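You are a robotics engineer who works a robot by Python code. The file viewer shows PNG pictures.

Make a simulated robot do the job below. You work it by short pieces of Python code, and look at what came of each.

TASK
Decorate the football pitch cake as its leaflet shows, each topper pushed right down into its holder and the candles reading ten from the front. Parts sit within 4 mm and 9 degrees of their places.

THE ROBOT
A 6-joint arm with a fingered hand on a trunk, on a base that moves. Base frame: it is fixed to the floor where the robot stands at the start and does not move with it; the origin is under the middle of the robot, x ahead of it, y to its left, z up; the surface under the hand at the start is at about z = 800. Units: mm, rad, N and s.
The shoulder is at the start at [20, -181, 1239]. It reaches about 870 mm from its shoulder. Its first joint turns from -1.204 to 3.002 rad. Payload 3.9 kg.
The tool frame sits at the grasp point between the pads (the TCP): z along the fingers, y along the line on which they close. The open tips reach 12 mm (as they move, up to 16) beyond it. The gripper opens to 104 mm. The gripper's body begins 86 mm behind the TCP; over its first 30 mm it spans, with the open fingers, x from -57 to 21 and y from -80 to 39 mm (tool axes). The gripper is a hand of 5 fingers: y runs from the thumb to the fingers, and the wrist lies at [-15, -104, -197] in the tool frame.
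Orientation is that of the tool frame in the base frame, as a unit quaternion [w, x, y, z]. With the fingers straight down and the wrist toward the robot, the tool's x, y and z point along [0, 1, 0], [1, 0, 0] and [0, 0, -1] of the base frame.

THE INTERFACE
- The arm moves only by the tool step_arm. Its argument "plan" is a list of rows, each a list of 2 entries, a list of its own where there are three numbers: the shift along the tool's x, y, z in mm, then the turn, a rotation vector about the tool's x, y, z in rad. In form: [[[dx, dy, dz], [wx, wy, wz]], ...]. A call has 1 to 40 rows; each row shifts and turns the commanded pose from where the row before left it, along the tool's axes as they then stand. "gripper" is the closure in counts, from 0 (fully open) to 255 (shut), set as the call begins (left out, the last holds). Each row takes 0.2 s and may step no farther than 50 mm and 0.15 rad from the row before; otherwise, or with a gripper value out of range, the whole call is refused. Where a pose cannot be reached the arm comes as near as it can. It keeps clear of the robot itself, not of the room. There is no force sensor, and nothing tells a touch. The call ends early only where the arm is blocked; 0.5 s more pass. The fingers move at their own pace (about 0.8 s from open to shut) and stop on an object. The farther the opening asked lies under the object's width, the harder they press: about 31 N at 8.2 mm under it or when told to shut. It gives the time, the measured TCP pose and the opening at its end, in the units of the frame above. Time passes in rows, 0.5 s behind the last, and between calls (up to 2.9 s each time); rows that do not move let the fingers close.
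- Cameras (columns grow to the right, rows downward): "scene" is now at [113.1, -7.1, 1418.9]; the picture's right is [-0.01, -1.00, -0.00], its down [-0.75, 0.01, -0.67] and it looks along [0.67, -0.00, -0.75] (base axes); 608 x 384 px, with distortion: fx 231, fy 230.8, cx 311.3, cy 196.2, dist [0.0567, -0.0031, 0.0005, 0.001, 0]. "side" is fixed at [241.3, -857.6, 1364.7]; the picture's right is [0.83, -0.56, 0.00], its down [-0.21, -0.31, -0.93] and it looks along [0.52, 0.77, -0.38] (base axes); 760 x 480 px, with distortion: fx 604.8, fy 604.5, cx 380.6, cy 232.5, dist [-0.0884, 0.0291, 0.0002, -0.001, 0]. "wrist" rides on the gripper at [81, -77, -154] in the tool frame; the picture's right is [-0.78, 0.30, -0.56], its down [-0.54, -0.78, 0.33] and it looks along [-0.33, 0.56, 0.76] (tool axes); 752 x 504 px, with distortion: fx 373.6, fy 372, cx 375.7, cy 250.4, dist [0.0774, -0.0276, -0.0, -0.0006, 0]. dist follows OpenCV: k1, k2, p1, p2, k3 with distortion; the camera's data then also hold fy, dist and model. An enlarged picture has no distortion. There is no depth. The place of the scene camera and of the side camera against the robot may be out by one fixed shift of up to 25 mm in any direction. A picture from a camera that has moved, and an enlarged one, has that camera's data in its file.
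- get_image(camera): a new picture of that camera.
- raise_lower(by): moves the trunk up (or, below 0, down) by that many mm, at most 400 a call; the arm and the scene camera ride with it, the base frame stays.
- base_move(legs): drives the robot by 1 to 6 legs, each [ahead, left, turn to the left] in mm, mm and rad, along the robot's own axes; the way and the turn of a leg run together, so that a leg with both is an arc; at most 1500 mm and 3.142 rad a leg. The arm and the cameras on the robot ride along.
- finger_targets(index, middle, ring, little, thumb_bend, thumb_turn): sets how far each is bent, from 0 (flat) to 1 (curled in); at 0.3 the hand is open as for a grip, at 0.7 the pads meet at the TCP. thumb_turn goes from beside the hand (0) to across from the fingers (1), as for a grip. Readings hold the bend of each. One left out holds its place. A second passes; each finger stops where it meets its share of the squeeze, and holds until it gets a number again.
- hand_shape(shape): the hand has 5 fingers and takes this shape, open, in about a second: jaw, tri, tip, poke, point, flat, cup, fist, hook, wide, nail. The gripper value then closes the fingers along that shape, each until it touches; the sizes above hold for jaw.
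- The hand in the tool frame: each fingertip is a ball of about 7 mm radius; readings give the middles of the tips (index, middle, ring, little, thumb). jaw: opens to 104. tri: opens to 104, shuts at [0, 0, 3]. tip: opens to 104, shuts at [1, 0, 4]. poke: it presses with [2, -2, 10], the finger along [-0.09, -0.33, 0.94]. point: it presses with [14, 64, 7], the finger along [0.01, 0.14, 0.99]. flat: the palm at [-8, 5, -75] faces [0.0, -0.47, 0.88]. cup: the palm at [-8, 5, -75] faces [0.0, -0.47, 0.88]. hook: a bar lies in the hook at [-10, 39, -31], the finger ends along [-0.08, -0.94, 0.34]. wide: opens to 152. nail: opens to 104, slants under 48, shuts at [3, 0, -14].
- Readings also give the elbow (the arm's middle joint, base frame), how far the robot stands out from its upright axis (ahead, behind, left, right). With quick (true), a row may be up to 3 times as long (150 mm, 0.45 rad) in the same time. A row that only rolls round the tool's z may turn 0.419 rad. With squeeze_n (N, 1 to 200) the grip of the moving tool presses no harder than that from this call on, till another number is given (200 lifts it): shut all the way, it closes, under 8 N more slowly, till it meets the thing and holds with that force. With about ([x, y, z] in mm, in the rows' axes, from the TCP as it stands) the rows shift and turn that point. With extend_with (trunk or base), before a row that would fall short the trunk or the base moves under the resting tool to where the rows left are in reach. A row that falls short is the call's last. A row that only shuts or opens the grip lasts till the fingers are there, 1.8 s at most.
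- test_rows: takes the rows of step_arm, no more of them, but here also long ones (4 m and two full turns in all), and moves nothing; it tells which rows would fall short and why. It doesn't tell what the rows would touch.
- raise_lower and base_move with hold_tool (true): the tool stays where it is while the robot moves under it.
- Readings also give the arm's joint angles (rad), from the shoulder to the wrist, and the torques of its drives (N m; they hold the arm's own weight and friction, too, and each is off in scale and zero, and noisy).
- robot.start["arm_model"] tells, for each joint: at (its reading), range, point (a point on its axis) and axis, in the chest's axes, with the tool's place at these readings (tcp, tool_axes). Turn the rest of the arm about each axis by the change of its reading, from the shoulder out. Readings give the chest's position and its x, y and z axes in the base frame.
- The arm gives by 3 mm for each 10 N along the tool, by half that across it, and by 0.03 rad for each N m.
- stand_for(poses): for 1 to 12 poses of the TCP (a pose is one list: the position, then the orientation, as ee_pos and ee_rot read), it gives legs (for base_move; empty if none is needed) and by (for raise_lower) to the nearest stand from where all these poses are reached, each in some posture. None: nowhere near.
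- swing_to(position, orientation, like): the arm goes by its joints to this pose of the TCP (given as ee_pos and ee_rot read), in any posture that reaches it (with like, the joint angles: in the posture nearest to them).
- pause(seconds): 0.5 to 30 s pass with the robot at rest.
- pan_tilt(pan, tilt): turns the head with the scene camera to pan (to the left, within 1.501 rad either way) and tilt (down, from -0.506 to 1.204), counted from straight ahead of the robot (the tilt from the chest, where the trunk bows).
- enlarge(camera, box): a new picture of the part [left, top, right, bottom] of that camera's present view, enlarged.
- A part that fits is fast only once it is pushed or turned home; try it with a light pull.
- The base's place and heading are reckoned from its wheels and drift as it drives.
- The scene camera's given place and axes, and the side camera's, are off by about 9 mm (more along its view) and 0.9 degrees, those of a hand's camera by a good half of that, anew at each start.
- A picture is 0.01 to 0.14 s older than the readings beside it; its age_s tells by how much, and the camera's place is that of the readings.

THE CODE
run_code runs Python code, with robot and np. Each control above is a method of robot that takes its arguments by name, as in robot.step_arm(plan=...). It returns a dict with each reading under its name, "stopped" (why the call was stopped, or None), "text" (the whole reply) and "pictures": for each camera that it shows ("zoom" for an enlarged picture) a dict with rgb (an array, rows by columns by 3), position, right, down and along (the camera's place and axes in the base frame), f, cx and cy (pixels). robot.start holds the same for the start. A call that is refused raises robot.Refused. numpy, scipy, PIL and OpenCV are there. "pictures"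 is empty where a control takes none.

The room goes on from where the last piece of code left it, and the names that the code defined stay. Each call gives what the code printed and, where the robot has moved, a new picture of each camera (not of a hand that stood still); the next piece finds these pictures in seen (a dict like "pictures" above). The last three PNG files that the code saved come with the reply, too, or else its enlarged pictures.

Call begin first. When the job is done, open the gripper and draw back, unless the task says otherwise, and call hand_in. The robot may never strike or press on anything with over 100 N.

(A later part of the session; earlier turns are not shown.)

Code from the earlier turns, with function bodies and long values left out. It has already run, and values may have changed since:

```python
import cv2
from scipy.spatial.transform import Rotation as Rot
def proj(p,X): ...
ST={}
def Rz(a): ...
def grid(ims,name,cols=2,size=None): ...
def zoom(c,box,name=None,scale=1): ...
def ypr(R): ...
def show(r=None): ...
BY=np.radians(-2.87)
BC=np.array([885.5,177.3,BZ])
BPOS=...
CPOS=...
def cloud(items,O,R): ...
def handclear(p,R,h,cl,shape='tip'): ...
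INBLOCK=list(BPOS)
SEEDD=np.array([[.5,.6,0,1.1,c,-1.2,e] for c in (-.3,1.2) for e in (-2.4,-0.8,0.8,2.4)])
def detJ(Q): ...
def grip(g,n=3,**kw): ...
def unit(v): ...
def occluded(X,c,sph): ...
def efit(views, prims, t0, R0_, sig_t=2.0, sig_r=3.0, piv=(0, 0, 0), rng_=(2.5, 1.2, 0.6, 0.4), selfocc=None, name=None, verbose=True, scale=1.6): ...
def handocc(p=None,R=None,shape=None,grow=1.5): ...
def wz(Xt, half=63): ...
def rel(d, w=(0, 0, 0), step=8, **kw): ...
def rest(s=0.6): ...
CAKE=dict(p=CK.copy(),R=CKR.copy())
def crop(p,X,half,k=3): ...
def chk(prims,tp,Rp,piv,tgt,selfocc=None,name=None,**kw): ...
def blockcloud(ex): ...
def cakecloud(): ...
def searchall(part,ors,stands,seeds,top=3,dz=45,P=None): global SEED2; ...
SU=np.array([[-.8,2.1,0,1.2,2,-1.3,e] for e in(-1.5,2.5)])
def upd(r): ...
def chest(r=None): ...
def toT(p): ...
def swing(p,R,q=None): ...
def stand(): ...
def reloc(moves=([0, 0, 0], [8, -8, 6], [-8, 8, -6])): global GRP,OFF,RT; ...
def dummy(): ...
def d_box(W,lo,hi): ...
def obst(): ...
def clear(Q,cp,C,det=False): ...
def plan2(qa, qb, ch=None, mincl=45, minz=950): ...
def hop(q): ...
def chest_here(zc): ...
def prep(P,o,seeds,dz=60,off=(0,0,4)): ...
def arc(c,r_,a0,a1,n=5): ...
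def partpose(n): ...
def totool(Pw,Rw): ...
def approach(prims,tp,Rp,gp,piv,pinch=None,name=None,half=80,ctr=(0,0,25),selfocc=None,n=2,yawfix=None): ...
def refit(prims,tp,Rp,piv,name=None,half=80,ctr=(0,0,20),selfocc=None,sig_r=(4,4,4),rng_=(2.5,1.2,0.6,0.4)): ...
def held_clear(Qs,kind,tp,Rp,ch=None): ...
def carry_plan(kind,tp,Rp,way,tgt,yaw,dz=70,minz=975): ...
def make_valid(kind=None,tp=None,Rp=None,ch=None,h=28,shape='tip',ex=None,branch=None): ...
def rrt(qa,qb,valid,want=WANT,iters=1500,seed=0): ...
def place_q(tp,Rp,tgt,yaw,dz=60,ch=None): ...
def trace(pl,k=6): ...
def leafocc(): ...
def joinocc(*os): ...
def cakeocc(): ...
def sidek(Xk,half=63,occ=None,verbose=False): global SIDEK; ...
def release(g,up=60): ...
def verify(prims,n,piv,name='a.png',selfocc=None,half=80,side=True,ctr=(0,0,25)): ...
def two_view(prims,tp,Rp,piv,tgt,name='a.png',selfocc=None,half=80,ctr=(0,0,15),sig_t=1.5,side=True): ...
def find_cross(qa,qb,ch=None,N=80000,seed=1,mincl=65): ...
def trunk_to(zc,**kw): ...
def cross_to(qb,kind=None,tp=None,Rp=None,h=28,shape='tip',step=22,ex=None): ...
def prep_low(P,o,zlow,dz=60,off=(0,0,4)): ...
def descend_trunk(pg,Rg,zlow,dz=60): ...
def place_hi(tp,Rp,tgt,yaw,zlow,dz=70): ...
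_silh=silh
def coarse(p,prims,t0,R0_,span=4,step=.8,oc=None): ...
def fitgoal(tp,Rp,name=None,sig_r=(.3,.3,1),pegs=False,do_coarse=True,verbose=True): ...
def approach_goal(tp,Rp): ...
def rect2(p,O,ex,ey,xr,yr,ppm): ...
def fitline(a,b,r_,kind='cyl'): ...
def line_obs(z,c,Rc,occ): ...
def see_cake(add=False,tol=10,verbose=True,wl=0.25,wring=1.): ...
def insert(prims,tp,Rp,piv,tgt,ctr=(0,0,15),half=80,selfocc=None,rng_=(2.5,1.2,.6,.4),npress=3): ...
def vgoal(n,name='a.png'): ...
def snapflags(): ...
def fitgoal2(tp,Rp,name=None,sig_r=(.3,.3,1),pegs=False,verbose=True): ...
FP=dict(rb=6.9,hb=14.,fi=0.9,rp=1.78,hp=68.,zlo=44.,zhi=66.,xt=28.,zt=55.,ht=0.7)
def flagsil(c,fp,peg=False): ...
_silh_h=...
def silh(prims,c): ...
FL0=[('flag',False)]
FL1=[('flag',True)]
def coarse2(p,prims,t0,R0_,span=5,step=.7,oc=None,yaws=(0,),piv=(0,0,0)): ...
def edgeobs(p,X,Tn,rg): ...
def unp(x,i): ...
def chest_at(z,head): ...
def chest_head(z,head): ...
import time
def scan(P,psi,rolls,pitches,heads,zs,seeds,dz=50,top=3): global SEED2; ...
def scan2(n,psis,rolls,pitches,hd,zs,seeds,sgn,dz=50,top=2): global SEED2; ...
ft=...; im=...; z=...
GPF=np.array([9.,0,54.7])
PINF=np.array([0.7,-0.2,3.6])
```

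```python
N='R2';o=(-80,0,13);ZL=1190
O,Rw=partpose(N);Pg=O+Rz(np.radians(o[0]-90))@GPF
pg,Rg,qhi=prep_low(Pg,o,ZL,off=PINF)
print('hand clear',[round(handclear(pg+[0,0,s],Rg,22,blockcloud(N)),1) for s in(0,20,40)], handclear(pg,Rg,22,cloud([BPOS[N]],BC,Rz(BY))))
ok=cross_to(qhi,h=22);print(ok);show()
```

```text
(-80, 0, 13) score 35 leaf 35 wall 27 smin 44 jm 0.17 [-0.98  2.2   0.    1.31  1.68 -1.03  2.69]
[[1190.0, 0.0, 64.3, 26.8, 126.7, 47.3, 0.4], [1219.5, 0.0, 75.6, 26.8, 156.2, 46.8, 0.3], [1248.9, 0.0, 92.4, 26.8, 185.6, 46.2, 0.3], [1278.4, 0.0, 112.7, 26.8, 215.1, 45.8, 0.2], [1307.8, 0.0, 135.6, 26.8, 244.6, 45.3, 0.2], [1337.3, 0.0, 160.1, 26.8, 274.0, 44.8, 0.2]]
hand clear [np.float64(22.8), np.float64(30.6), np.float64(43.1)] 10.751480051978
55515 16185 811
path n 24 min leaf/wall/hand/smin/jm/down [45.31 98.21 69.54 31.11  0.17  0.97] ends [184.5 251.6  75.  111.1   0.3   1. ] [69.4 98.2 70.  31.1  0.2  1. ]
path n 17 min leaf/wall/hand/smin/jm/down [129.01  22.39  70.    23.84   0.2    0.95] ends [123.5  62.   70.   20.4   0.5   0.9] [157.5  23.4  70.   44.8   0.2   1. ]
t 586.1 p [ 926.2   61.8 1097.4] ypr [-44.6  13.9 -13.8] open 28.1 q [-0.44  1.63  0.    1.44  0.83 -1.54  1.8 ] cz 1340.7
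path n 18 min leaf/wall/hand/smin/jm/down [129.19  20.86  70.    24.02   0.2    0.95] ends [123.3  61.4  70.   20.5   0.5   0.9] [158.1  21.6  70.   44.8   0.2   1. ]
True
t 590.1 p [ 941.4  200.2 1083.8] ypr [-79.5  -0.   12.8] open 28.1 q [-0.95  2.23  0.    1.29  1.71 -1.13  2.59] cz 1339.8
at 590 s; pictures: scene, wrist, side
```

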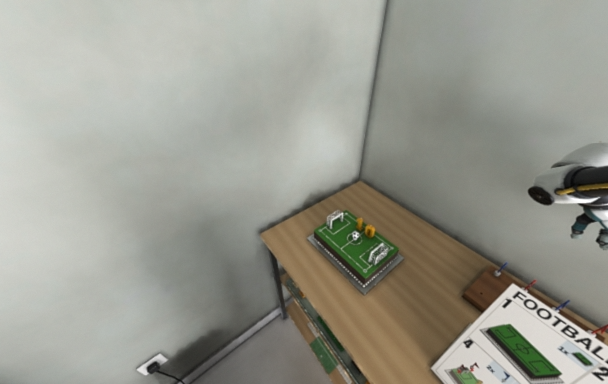

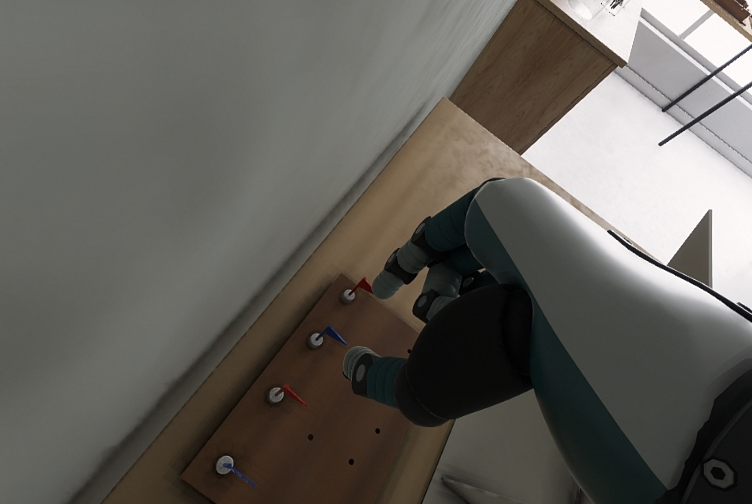

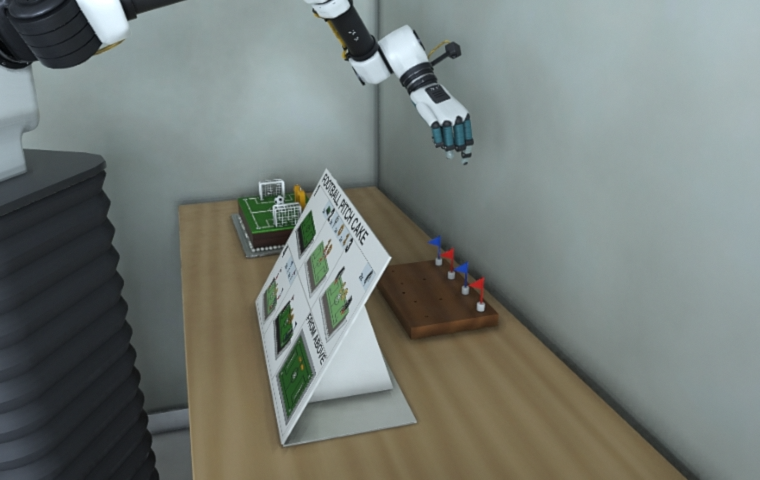

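```python
ok=descend_trunk(pg,Rg,ZL);print(ok);rest()
def fitflag(tp,Rp,name=None,sig_r=(.4,.4,3),sig_t=2.,piv=(0,0,30),do_coarse=False,peg=False,verbose=True,yaws=(0,),rng_=(1.4,.9,.6,.45),span=5):
    z=wz(tp+Rp@[5,0,32],85);oc=handocc(grow=2.);pr=FL1 if peg else FL0
    if do_coarse: tp,Rp=coarse2(z,pr,tp,Rp,oc=oc,yaws=yaws,span=span)
    t1,R1=efit([(z,oc)],pr,tp,Rp,sig_t=sig_t,sig_r=sig_r,piv=piv,rng_=rng_,name=name,scale=1.3,verbose=verbose)
    Rw=ST['R']@R1;print('   pole at z55 in tool',(t1+R1@[0,0,GPF[2]]).round(2),'gp',(t1+R1@GPF).round(2),'at',(ST['p']+ST['R']@t1).round(1),'tilt',np.degrees(Rw[:2,2]).round(1),'yaw %.1f'%np.degrees(np.arctan2(Rw[1,0],Rw[0,0])),'open',ST['r']['opening']);return t1,R1
tp,Rp=totool(*partpose(N));tp,Rp=fitflag(tp,Rp,name='a.png',do_coarse=True)
z=zoom('side',[290,60,500,300]);grid([z['rgb']],'b.png',1)
```

```text
t 592.1 p [ 936.9  207.7 1041.5] ypr [-80.2   0.1  12.9] open 28.1 q [-0.91  2.23  0.    1.31  1.71 -1.15  2.61] cz 1291.2
t 593.4 p [936.2 208.7 990.1] ypr [-80.    0.   12.9] open 28.1 q [-0.85  2.2   0.    1.35  1.67 -1.18  2.63] cz 1239.7
t 594.7 p [936.6 208.9 941.6] ypr [-80.2  -0.   12.8] open 28.1 q [-0.74  2.15  0.    1.4   1.6  -1.22  2.65] cz 1186.6
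True
efit n 142 med 0.02 in 1.00; dt [ 0.49 -0.75 -1.28] dr [-0.2  0.   0.2] sd [0.47 0.4  1.19] [0.2 0.1 0.9]
   pole at z55 in tool [-4.81  1.01 61.89] gp [-13.38  -0.95  59.95] at [947.5 209.2 824.4] tilt [-0.  -0.2] yaw 177.3 open 28.1
at 595 s; pictures: scene, wrist, side, a.png, b.png
```

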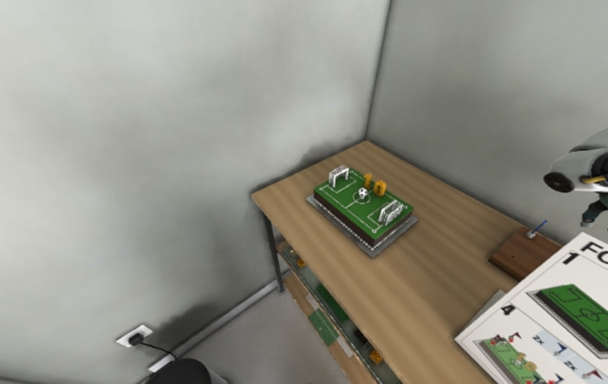

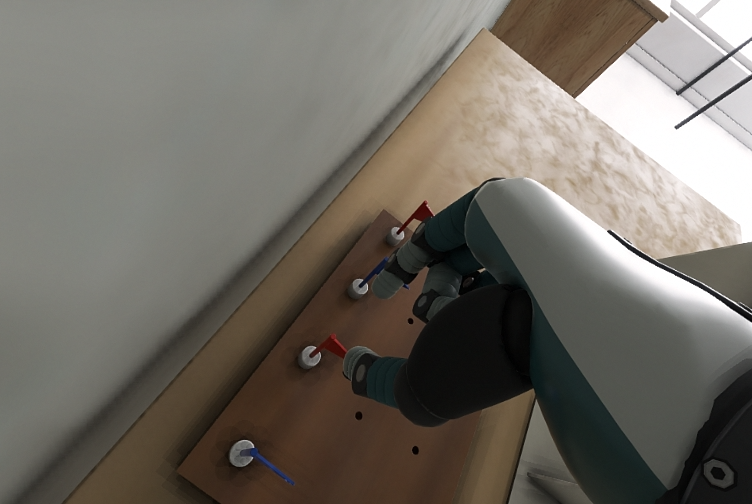

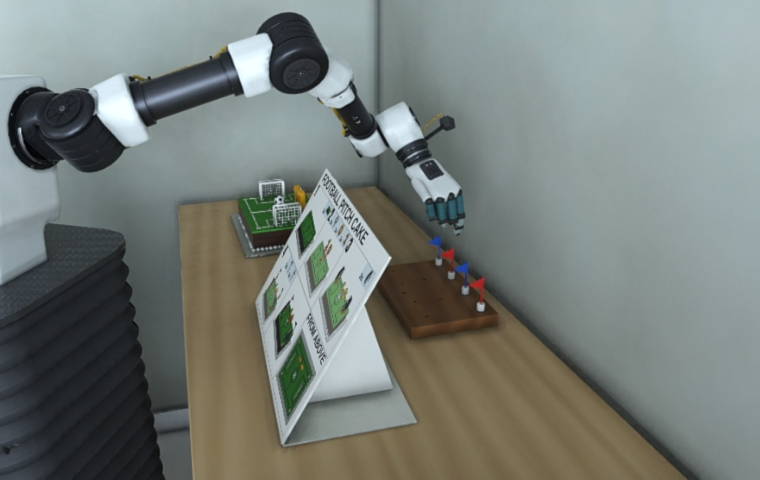

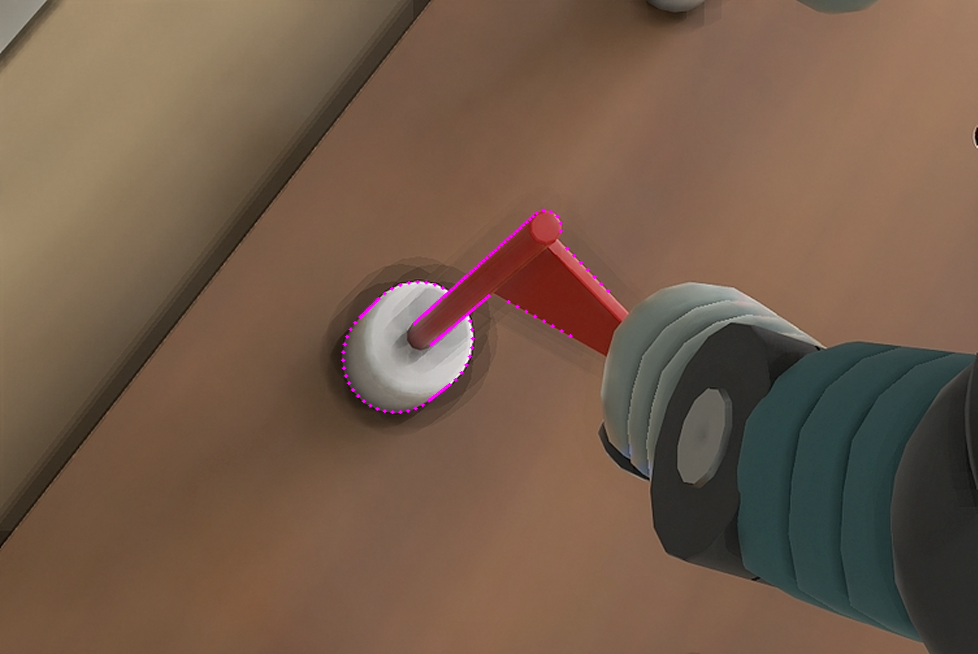

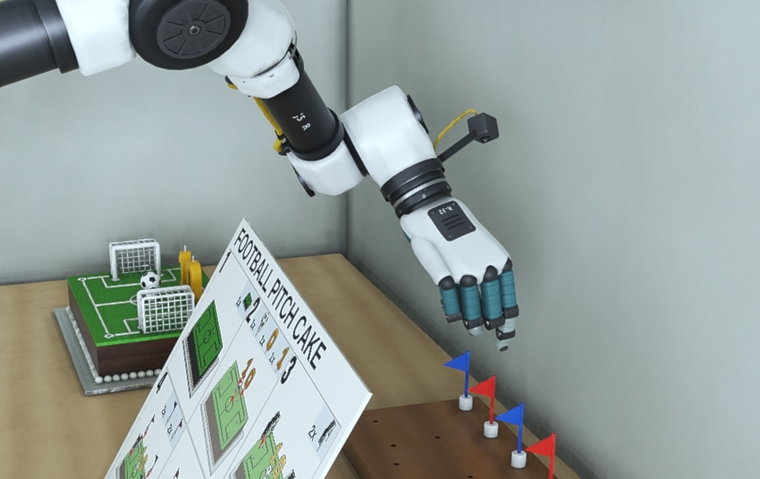

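```python
def flagoff(tp,Rp,sgn):
    # sgn=-1 pennant toward tool -x, +1 toward +x ; returns offset (tool frame) of the wanted pinch point from the pinch
    up=Rp[:,2];hx=unit(np.cross([0,1,0],-up));hx*=np.sign(hx[0])
    return tp+up*GPF[2]+sgn*GPF[0]*hx-PINF
def approach_flag(tp,Rp,sgn):
    d=flagoff(tp,Rp,sgn);dw=ST['R']@d*[1,1,.55];rel(dw,step=6);rest();tp,Rp=fitflag(tp-ST['R'].T@dw,Rp,verbose=False,sig_t=1.2,sig_r=(.3,.3,1))
    for i in range(2):
        d=flagoff(tp,Rp,sgn)
        if np.linalg.norm(d)<0.8:break
        rel(ST['R']@d,step=4);rest();tp,Rp=fitflag(tp-d,Rp,name='a.png',sig_t=1.,sig_r=(.3,.3,1))
    print('off',flagoff(tp,Rp,sgn).round(2));return tp,Rp
tp,Rp=approach_flag(tp,Rp,-1)
z=zoom('side',[300,140,500,300]);grid([z['rgb']],'b.png',1)
```

```text
pole at z55 in tool [ 3.6   0.03 30.64] gp [-4.97 -1.93 28.71] at [947.  208.  824.3] tilt [ 0.  -0.1] yaw 177.1 open 28.1
efit n 171 med 0.02 in 1.00; dt [-0.79  0.03 -0.55] dr [ 0. -0. -0.] sd [0.28 0.27 0.63] [0.2 0.1 0.3]
   pole at z55 in tool [ 8.7  -0.19  5.02] gp [ 0.13 -2.15  3.09] at [946.2 208.7 824.9] tilt [-0.1 -0.2] yaw 177.3 open 28.1
efit n 171 med 0.02 in 0.99; dt [-0.7  -0.09 -0.56] dr [-0.  0. -0.] sd [0.28 0.27 0.63] [0.2 0.1 0.3]
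   pole at z55 in tool [ 8.78 -0.29  5.01] gp [ 0.21 -2.25  3.09] at [946.2 208.7 824.8] tilt [-0.1 -0.2] yaw 177.3 open 28.1
off [-0.71 -0.09 -0.55]
at 601 s; pictures: scene, wrist, side, a.png, b.png
```

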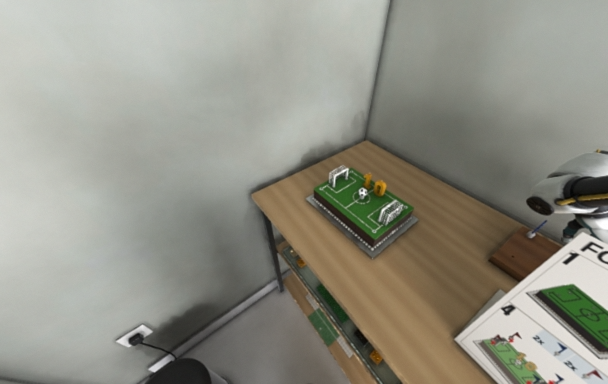

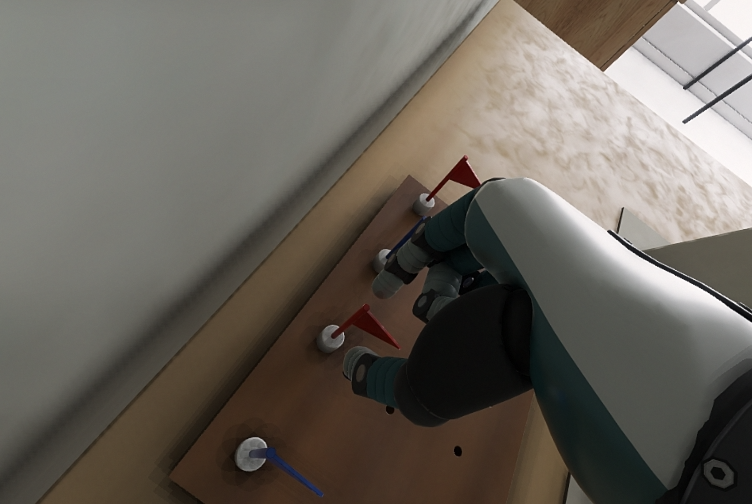

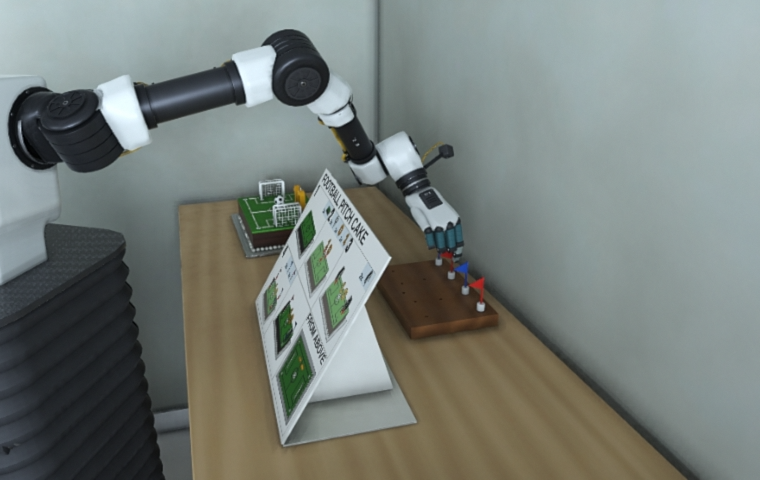

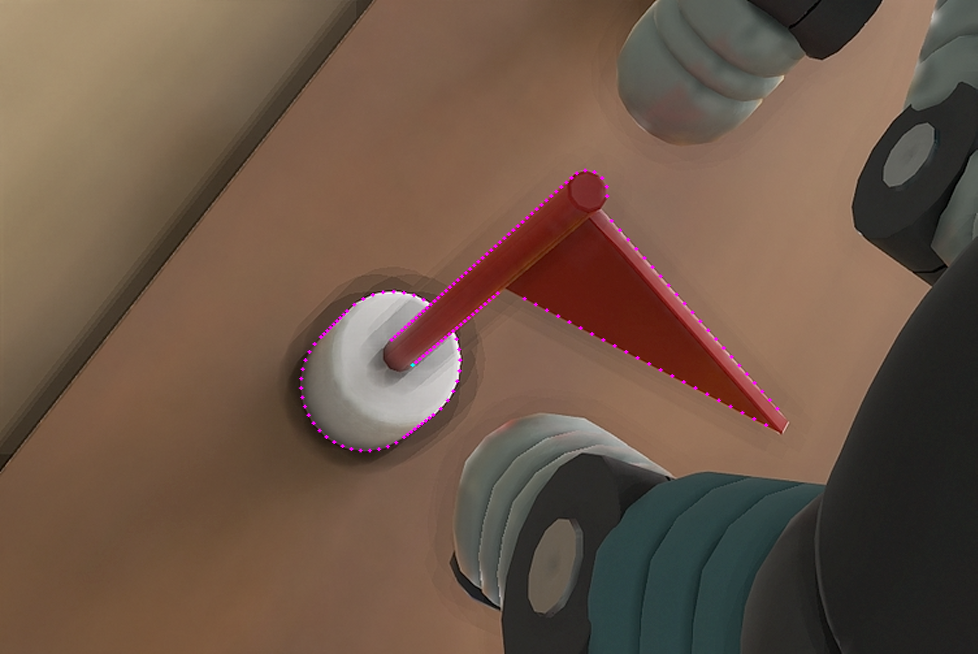

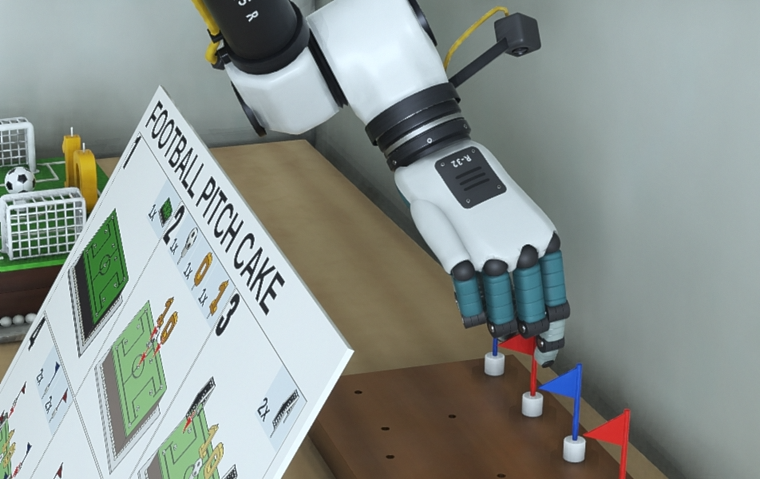

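```python
grip(255,10,squeeze_n=6);rest();show();print(np.array(ST['r']['fingertips'])[[0,4]].tolist())
t0_,R0_=tp.copy(),Rp.copy()
tp,Rp=fitflag(tp,Rp,name='a.png',sig_r=(4,4,10),do_coarse=True,yaws=(0,6,12,18,24),span=2.1)
print('part axes in tool',Rp.round(3))
z=zoom('side',[420,220,490,300]);grid([z['rgb']],'b.png',1)
```

```text
t 604.4 p [936.6 206.6 882.5] ypr [-80.1   0.   12.8] open 0.0 q [-0.94  2.2   0.    1.34  1.66 -1.06  2.7 ] cz 1186.7
[[3.4, 1.7, 3.6], [0.5, -7.1, 2.6]]
efit n 123 med 0.03 in 0.98; dt [ 0.32 -0.43 -0.9 ] dr [0.6 0.3 0.7] sd [0.51 0.5  1.12] [0.4 0.2 5.9]
   pole at z55 in tool [ 7.22 -1.16  6.88] gp [-1.52 -2.09  4.96] at [945.3 208.8 822.7] tilt [-0.4  0.4] yaw -176.0 open 0.0
part axes in tool [[-0.972 -0.099  0.215]
 [-0.103  0.995 -0.008]
 [-0.213 -0.03  -0.977]]
at 604 s; pictures: scene, wrist, side, a.png, b.png
```

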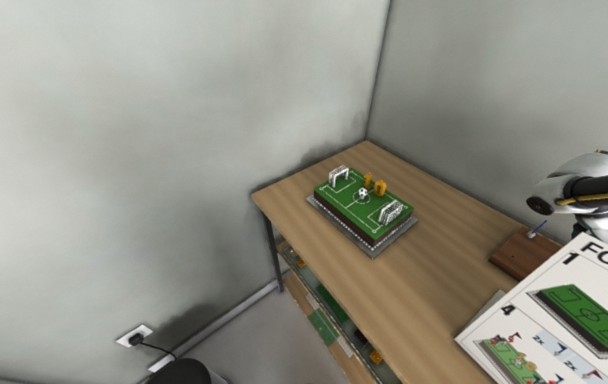

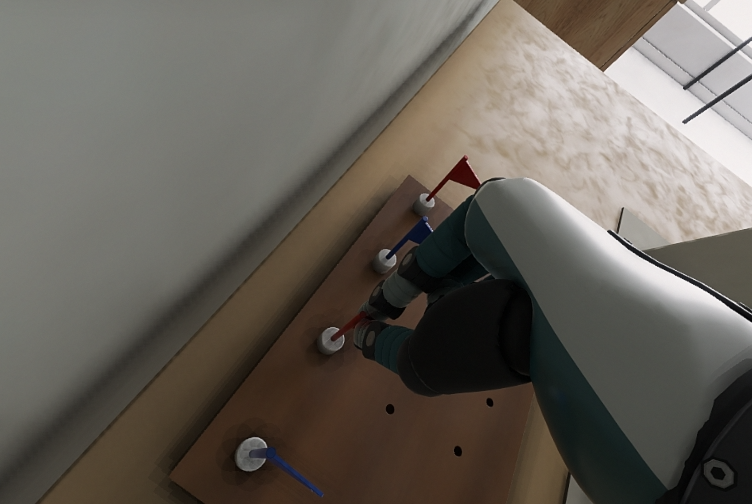

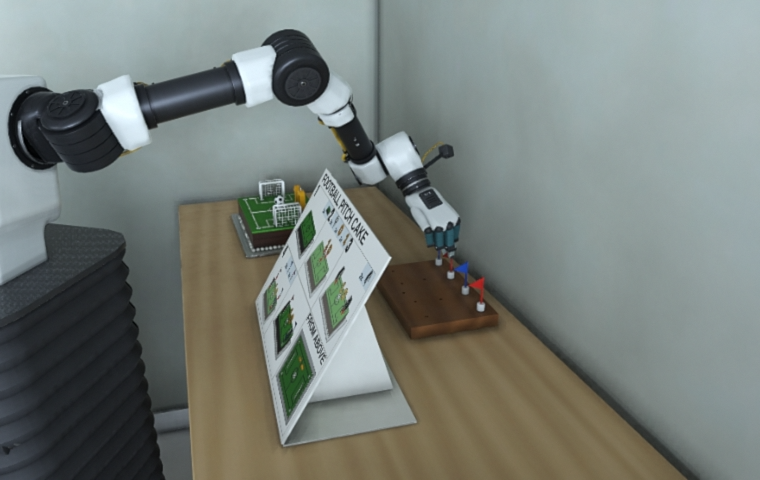

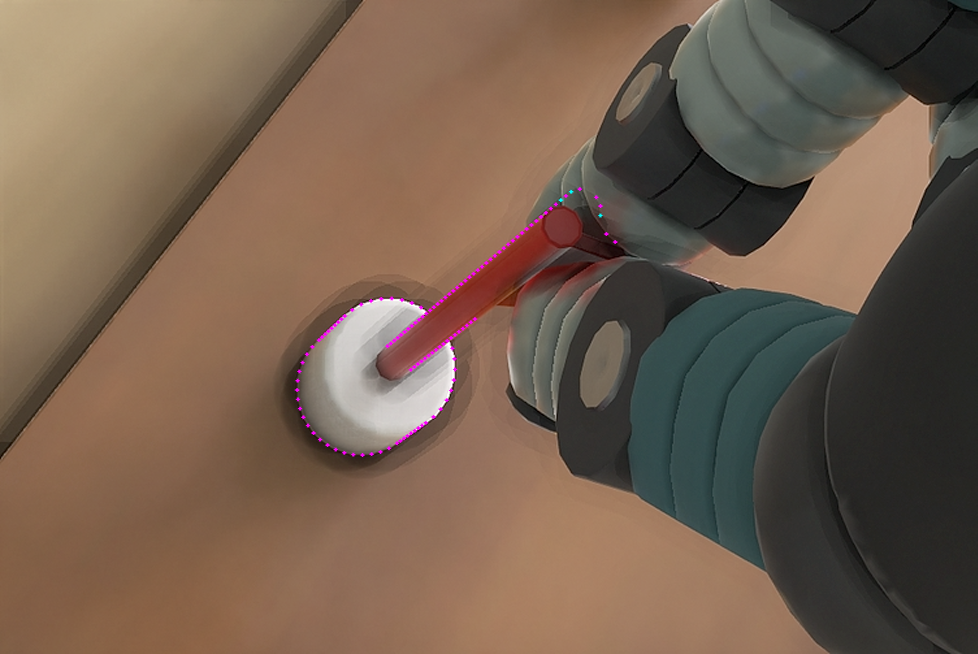

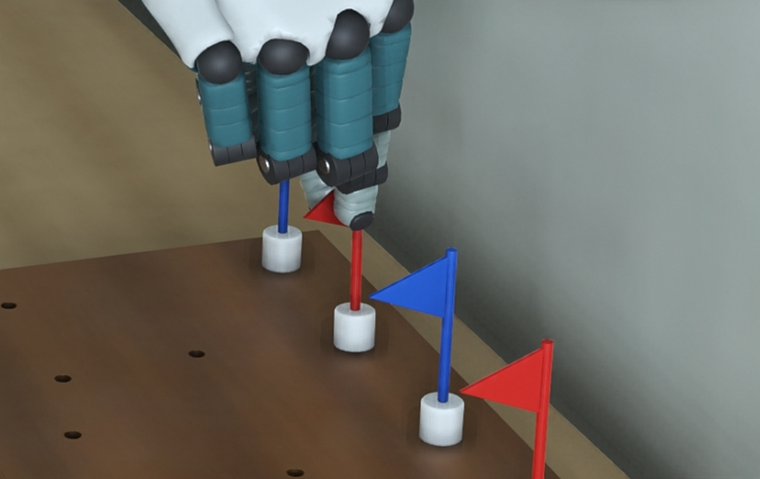

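```python
def silh(prims,c):
    if prims[0][0]=='flag':
        P,Tn,k=flagsil(c,FP,prims[0][1]);P2,T2=_silh([('circ',[0,0,FP['hp']-.05],FP['rp']-.1,1)]*2+[('circ',[0,0,FP['hp']-.1],FP['rp']-.03,-1)],c);return np.vstack([P[k],P2]),np.vstack([Tn[k],T2])
    return _silh_h(prims,c)
def fscore(z,im,prims,t,R,oc):
    P,Tn=silh(prims,R.T@(z['position']-t));X=P@R.T+t;k=~occluded(X,z['position'],oc);X,Tn=X[k],Tn[k]
    uv=proj(z,X);tn=proj(z,X+.2*Tn@R.T)-uv;tn/=np.linalg.norm(tn,axis=1)[:,None];n=np.c_[-tn[:,1],tn[:,0]]
    sm=lambda Q:cv2.remap(im,Q[None,:,0].astype(np.float32),Q[None,:,1].astype(np.float32),cv2.INTER_LINEAR,borderMode=cv2.BORDER_REPLICATE)[0]
    return np.minimum(np.linalg.norm(sm(uv-1.5*n)-sm(uv+1.5*n),axis=1),2.5).mean()
def fitflag_m(tp,Rp,piv,name=None,tilts=(-4,-2,0,2,4),peg=False,sig_t=1.2,sig_r=(4,4,5)):
    z=wz(tp+Rp@[5,0,32],85);oc=handocc(grow=.5);pr=FL1 if peg else FL0;im=np.sqrt(cv2.GaussianBlur(z['rgb'].astype(np.float32),(0,0),1.)+8);res=[];piv=np.array(piv,float)
    for a in tilts:
        for b in tilts:
            R=Rp@Rot.from_rotvec(np.radians([a,b,0])).as_matrix();t=tp+Rp@piv-R@piv
            try: t,R=efit([(z,oc)],pr,t,R,sig_t=sig_t,sig_r=sig_r,piv=piv,rng_=(1.6,1.,.6),verbose=False)
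            except Exception as e: continue
            res.append((fscore(z,im,pr,t,R,oc),t,R))
    res.sort(key=lambda r:-r[0]);print('scores',[round(float(r[0]),2) for r in res[:6]]);_,t,R=res[0]
    t1,R1=efit([(z,oc)],pr,t,R,sig_t=sig_t,sig_r=sig_r,piv=piv,rng_=(.6,.45),name=name,scale=1.3)
    Rw=ST['R']@R1;print('   pole at z55 in tool',(t1+R1@[0,0,GPF[2]]).round(2),'gp',(t1+R1@GPF).round(2),'at',(ST['p']+ST['R']@t1).round(1),'tilt',np.degrees(Rw[:2,2]).round(1),'yaw %.1f'%np.degrees(np.arctan2(Rw[1,0],Rw[0,0])),'open',ST['r']['opening']);return t1,R1
t_=time.time();tp,Rp=fitflag_m(t0_,R0_@Rz(np.radians(20)),[0,0,0],name='a.png',sig_t=.7);print(time.time()-t_)
```

```text
scores [2.3, 2.2, 2.2, 2.11, 2.01, 2.0]
efit n 148 med 0.02 in 0.94; dt [ 0.04 -0.05 -0.1 ] dr [-0.  -0.   0.2] sd [0.24 0.21 0.57] [0.1 0.1 2. ]
   pole at z55 in tool [ 9.06 -3.87  5.01] gp [ 0.39 -2.77  2.86] at [945.5 209.3 825. ] tilt [0.3 2.9] yaw -163.1 open 0.0
6.776909589767456
at 604 s; pictures: a.png
```

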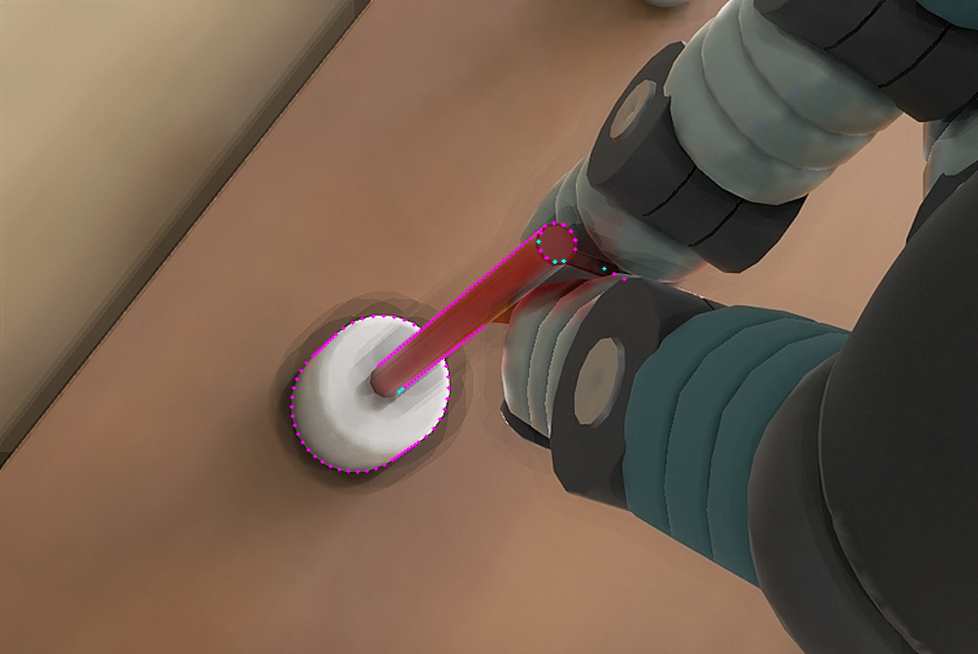

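```python
rel(ST['R']@np.array([0,2.2,0]),step=1.);rest()
tp,Rp=fitflag_m(tp,Rp,GPF,tilts=(-2.5,0,2.5),sig_t=.8)
rel([0,0,8],step=2);rest()
tp,Rp=fitflag_m(tp,Rp,GPF,tilts=(-2.5,0,2.5),sig_t=.8,name='a.png')
z=zoom('side',[420,220,490,300]);grid([z['rgb']],'b.png',1)
```

```text
scores [2.32, 2.25, 2.24, 2.24, 2.24, 2.24]
efit n 153 med 0.02 in 0.94; dt [ 0.14  0.19 -0.17] dr [-0.1  0.   1.8] sd [0.29 0.32 0.6 ] [0.1 0.1 1.2]
   pole at z55 in tool [ 9.2  -4.    4.64] gp [ 0.55 -2.53  2.67] at [946.2 210.2 824.7] tilt [-0.2  1.2] yaw -160.8 open 0.0
scores [2.17, 2.17, 2.17, 2.17, 2.17, 2.17]
efit n 160 med 0.02 in 0.93; dt [ 0.05 -0.04 -0.09] dr [ 0.  -0.   0.1] sd [0.29 0.29 0.6 ] [0.1 0.1 0.5]
   pole at z55 in tool [ 9.31 -4.81  4.54] gp [ 0.78 -2.69  2.59] at [945.4 209.  833.8] tilt [-0.6  2. ] yaw -156.4 open 0.0
at 608 s; pictures: scene, wrist, side, a.png, b.png
```

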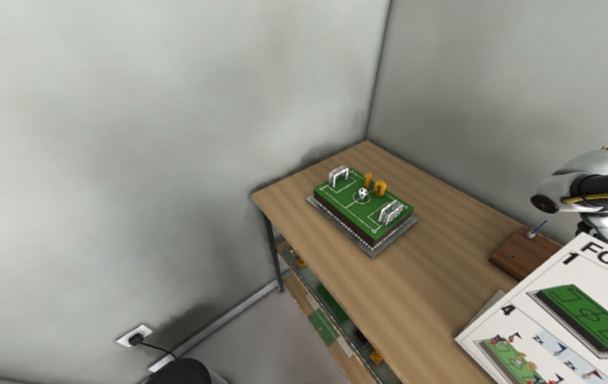

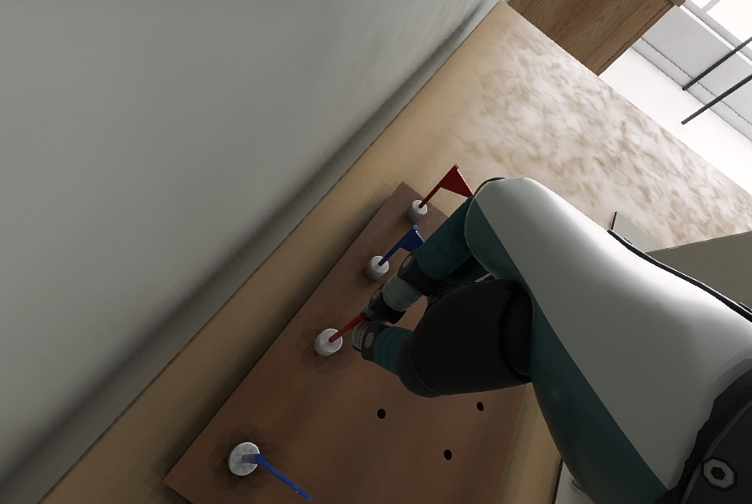

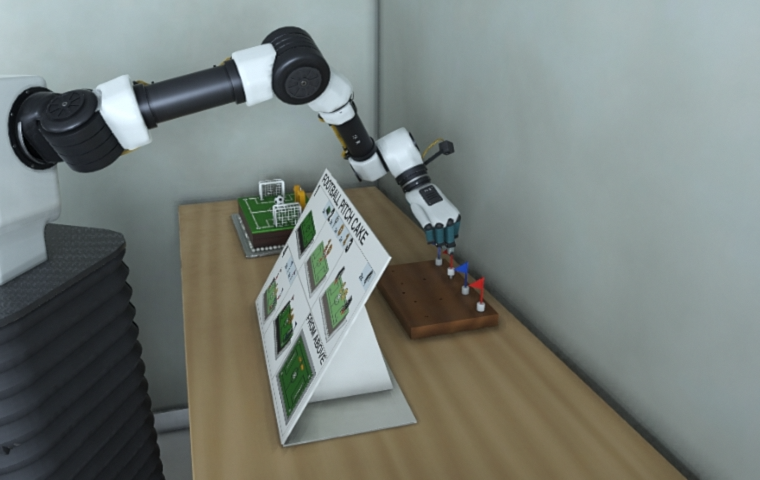

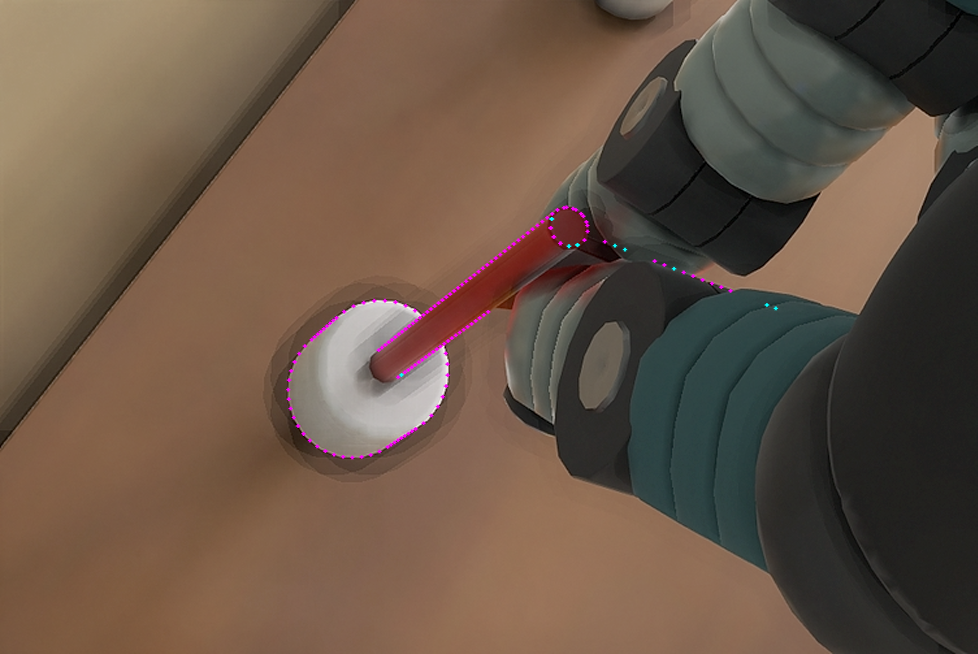

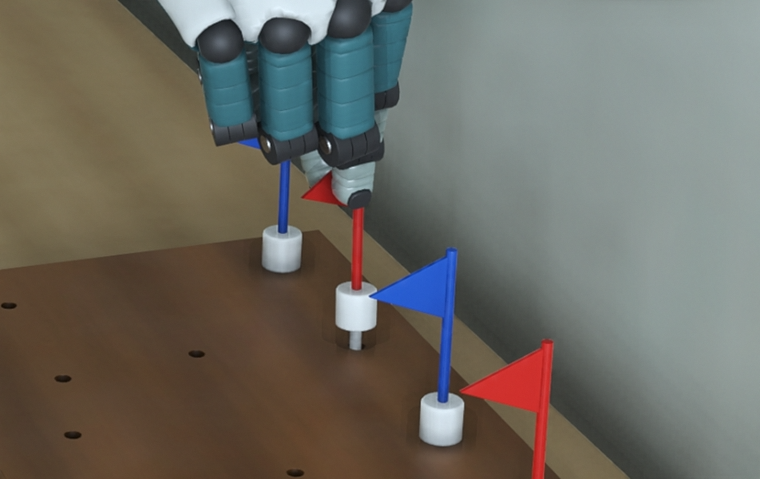

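```python
XR=[0.,99.]   # pennant edge range (part x) that is used
def silh(prims,c):
    if prims[0][0]=='flag':
        P,Tn,k=flagsil(c,FP,prims[0][1]);P2,T2=_silh([('circ',[0,0,FP['hp']-.05],FP['rp']-.1,1)]*2+[('circ',[0,0,FP['hp']-.1],FP['rp']-.03,-1)],c)
        if len(prims[0])>2:
            pen=np.arange(len(P))>=len(P)-44;k&=~(pen&((P[:,0]<prims[0][2][0])|(P[:,0]>prims[0][2][1])))
        return np.vstack([P[k],P2]),np.vstack([Tn[k],T2])
    return _silh_h(prims,c)
FL0=[('flag',False,XR)];FL1=[('flag',True,XR)];XR[:]=[0,6.5]
rel([0,0,22],step=3);rel([0,0,30],step=10);rest()
Rp=Rp@Rz(np.radians(-9))
tp,Rp=fitflag_m(tp,Rp,GPF,tilts=(-2.5,0,2.5),sig_t=.8,name='a.png',peg=True,sig_r=(4,4,3))
z=zoom('side',[420,200,490,280]);grid([z['rgb']],'b.png',1)
print(Rp.round(3))
```

```text
scores [2.23, 2.23, 2.23, 2.23, 2.22, 2.22]
efit n 148 med 0.05 in 0.91; dt [-0.   -0.05  0.01] dr [-0.  -0.  -0.4] sd [0.29 0.45 0.61] [0.2 0.1 2.6]
   pole at z55 in tool [ 9.46 -4.06  4.53] gp [ 0.71 -3.64  2.45] at [943.9 209.7 885.2] tilt [ 0.8 -0.3] yaw -167.3 open 0.0
[[-0.972  0.044  0.231]
 [ 0.047  0.999  0.008]
 [-0.23   0.018 -0.973]]
at 611 s; pictures: scene, wrist, side, a.png, b.png
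```

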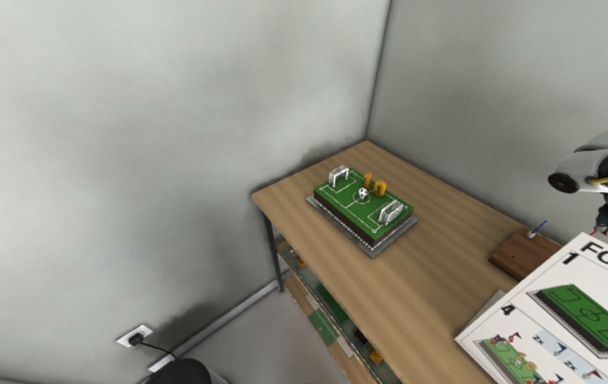

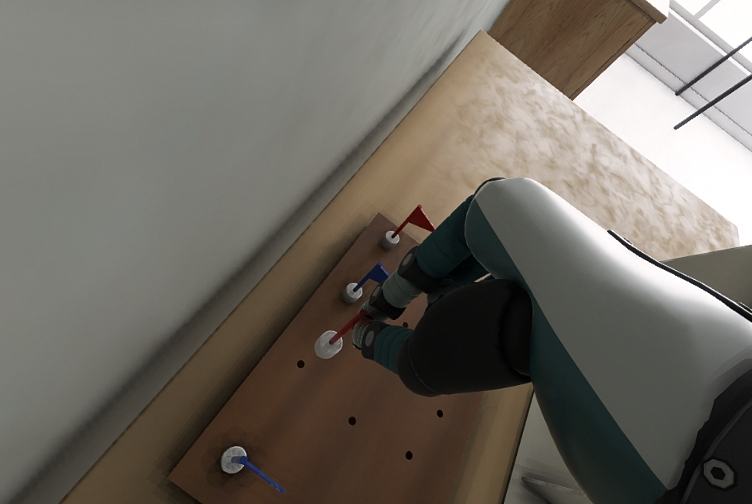

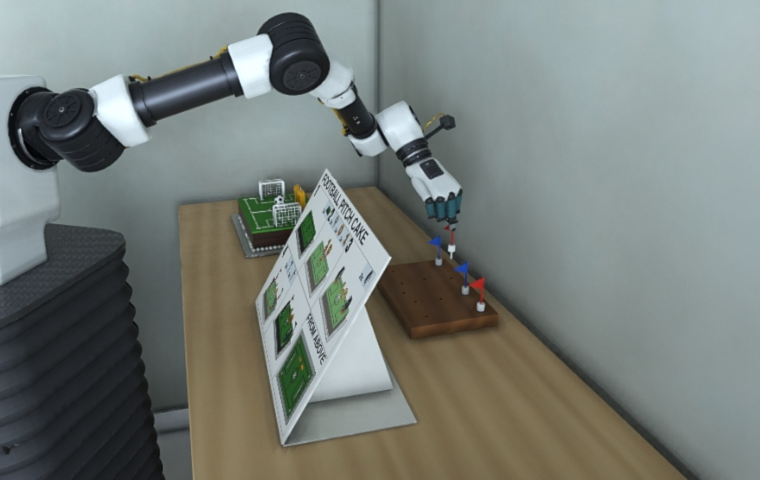

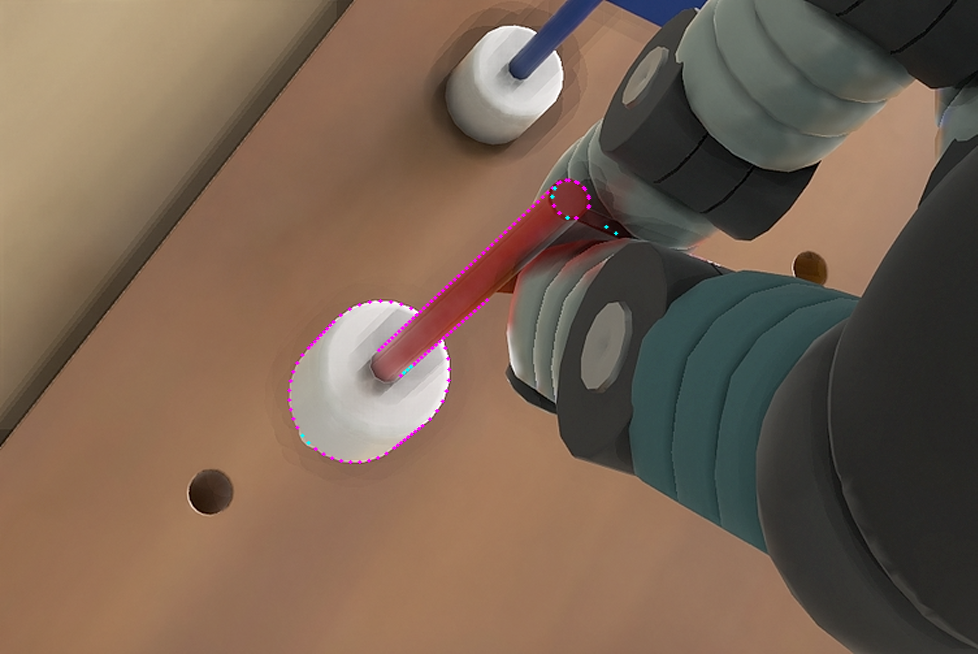

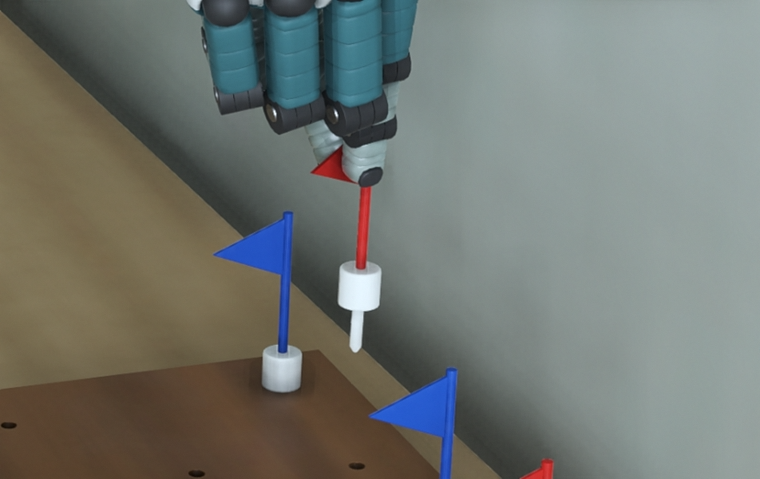

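```python
INBLOCK.remove(N);HELD=('flag',tp,Rp)
def rise(z1=1340):
    z0=ST['r']['chest position'][2];p0=ST['p'].copy()
    for zc in np.linspace(z0,z1,4)[1:]:
        trunk_to(zc)
        assert np.linalg.norm((ST['p']-p0)[:2])<8
rise();rest()
tp,Rp=fitflag_m(tp,Rp,GPF,tilts=(0,),sig_t=.8,name='a.png',sig_r=(4,4,1))
for zl in (1140,1165,1190):
    print(zl);pp,Rq,qhi=place_hi(tp,Rp,[72,112],-90,zl)
print(ypr(Rq),handclear(pp,Rq,22,cakecloud()))
```

```text
t 612.6 p [937.1 203.6 992.9] ypr [-80.2   0.1  13.2] open 0.0 q [-0.81  2.17  0.    1.38  1.62 -1.2   2.65] cz 1238.1
t 613.9 p [ 935.   204.8 1042.9] ypr [-80.2   0.1  13.1] open 0.0 q [-0.87  2.21  0.    1.34  1.67 -1.18  2.63] cz 1291.1
t 615.2 p [ 935.3  204.  1092.8] ypr [-80.2   0.2  13.1] open 0.0 q [-0.91  2.22  0.    1.32  1.69 -1.16  2.62] cz 1340.4
scores [1.99]
efit n 148 med 0.06 in 0.85; dt [-0.    0.   -0.01] dr [-0.   0.  -0.1] sd [0.29 0.32 0.61] [0.2 0.1 1. ]
   pole at z55 in tool [ 9.44 -4.05  4.48] gp [ 0.69 -3.65  2.41] at [ 944.5  211.1 1036.7] tilt [ 0.3 -0.4] yaw -167.7 open 0.0
1140
-90 [-3.  0. 13.] score 74 leaf 74 wall 105 smin 55 jm 0.31[ 1.26 -0.09  0.    0.67 -0.54 -1.34  1.19]
[[1140.0, 0.0, 217.9, 104.7, 142.7, 55.3, 0.3], [1206.7, 0.0, 247.5, 104.7, 209.0, 38.5, 0.3], [1273.5, 0.0, 285.9, 104.8, 275.5, 18.3, 0.3], [1340.2, 4.6, 344.5, 108.1, 341.7, 3.5, 0.0]]
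1165
-90 [-3.  0. 13.] score 74 leaf 74 wall 105 smin 48 jm 0.31[ 1.24 -0.09  0.    0.59 -0.55 -1.26  1.23]
[[1165.0, 0.0, 221.1, 104.7, 142.7, 51.0, 0.3], [1223.4, 0.0, 249.7, 104.7, 200.7, 34.4, 0.3], [1281.8, 0.0, 283.4, 104.7, 258.9, 17.9, 0.2], [1340.2, 3.5, 336.7, 107.6, 317.7, 4.3, 0.0]]
1190
-90 [-3.  0. 13.] score 74 leaf 74 wall 105 smin 37 jm 0.31[ 1.24 -0.08  0.    0.46 -0.57 -1.17  1.29]
[[1190.0, 0.0, 226.2, 104.7, 142.7, 44.7, 0.3], [1240.1, 0.0, 253.8, 104.7, 192.4, 27.8, 0.3], [1290.1, 0.0, 283.4, 104.7, 242.3, 14.1, 0.2], [1340.2, 3.2, 310.0, 109.2, 291.8, 13.5, 0.2]]
[-2.501  0.492 13.339] 14.163475032961891
at 616 s; pictures: scene, wrist, side, a.png
```

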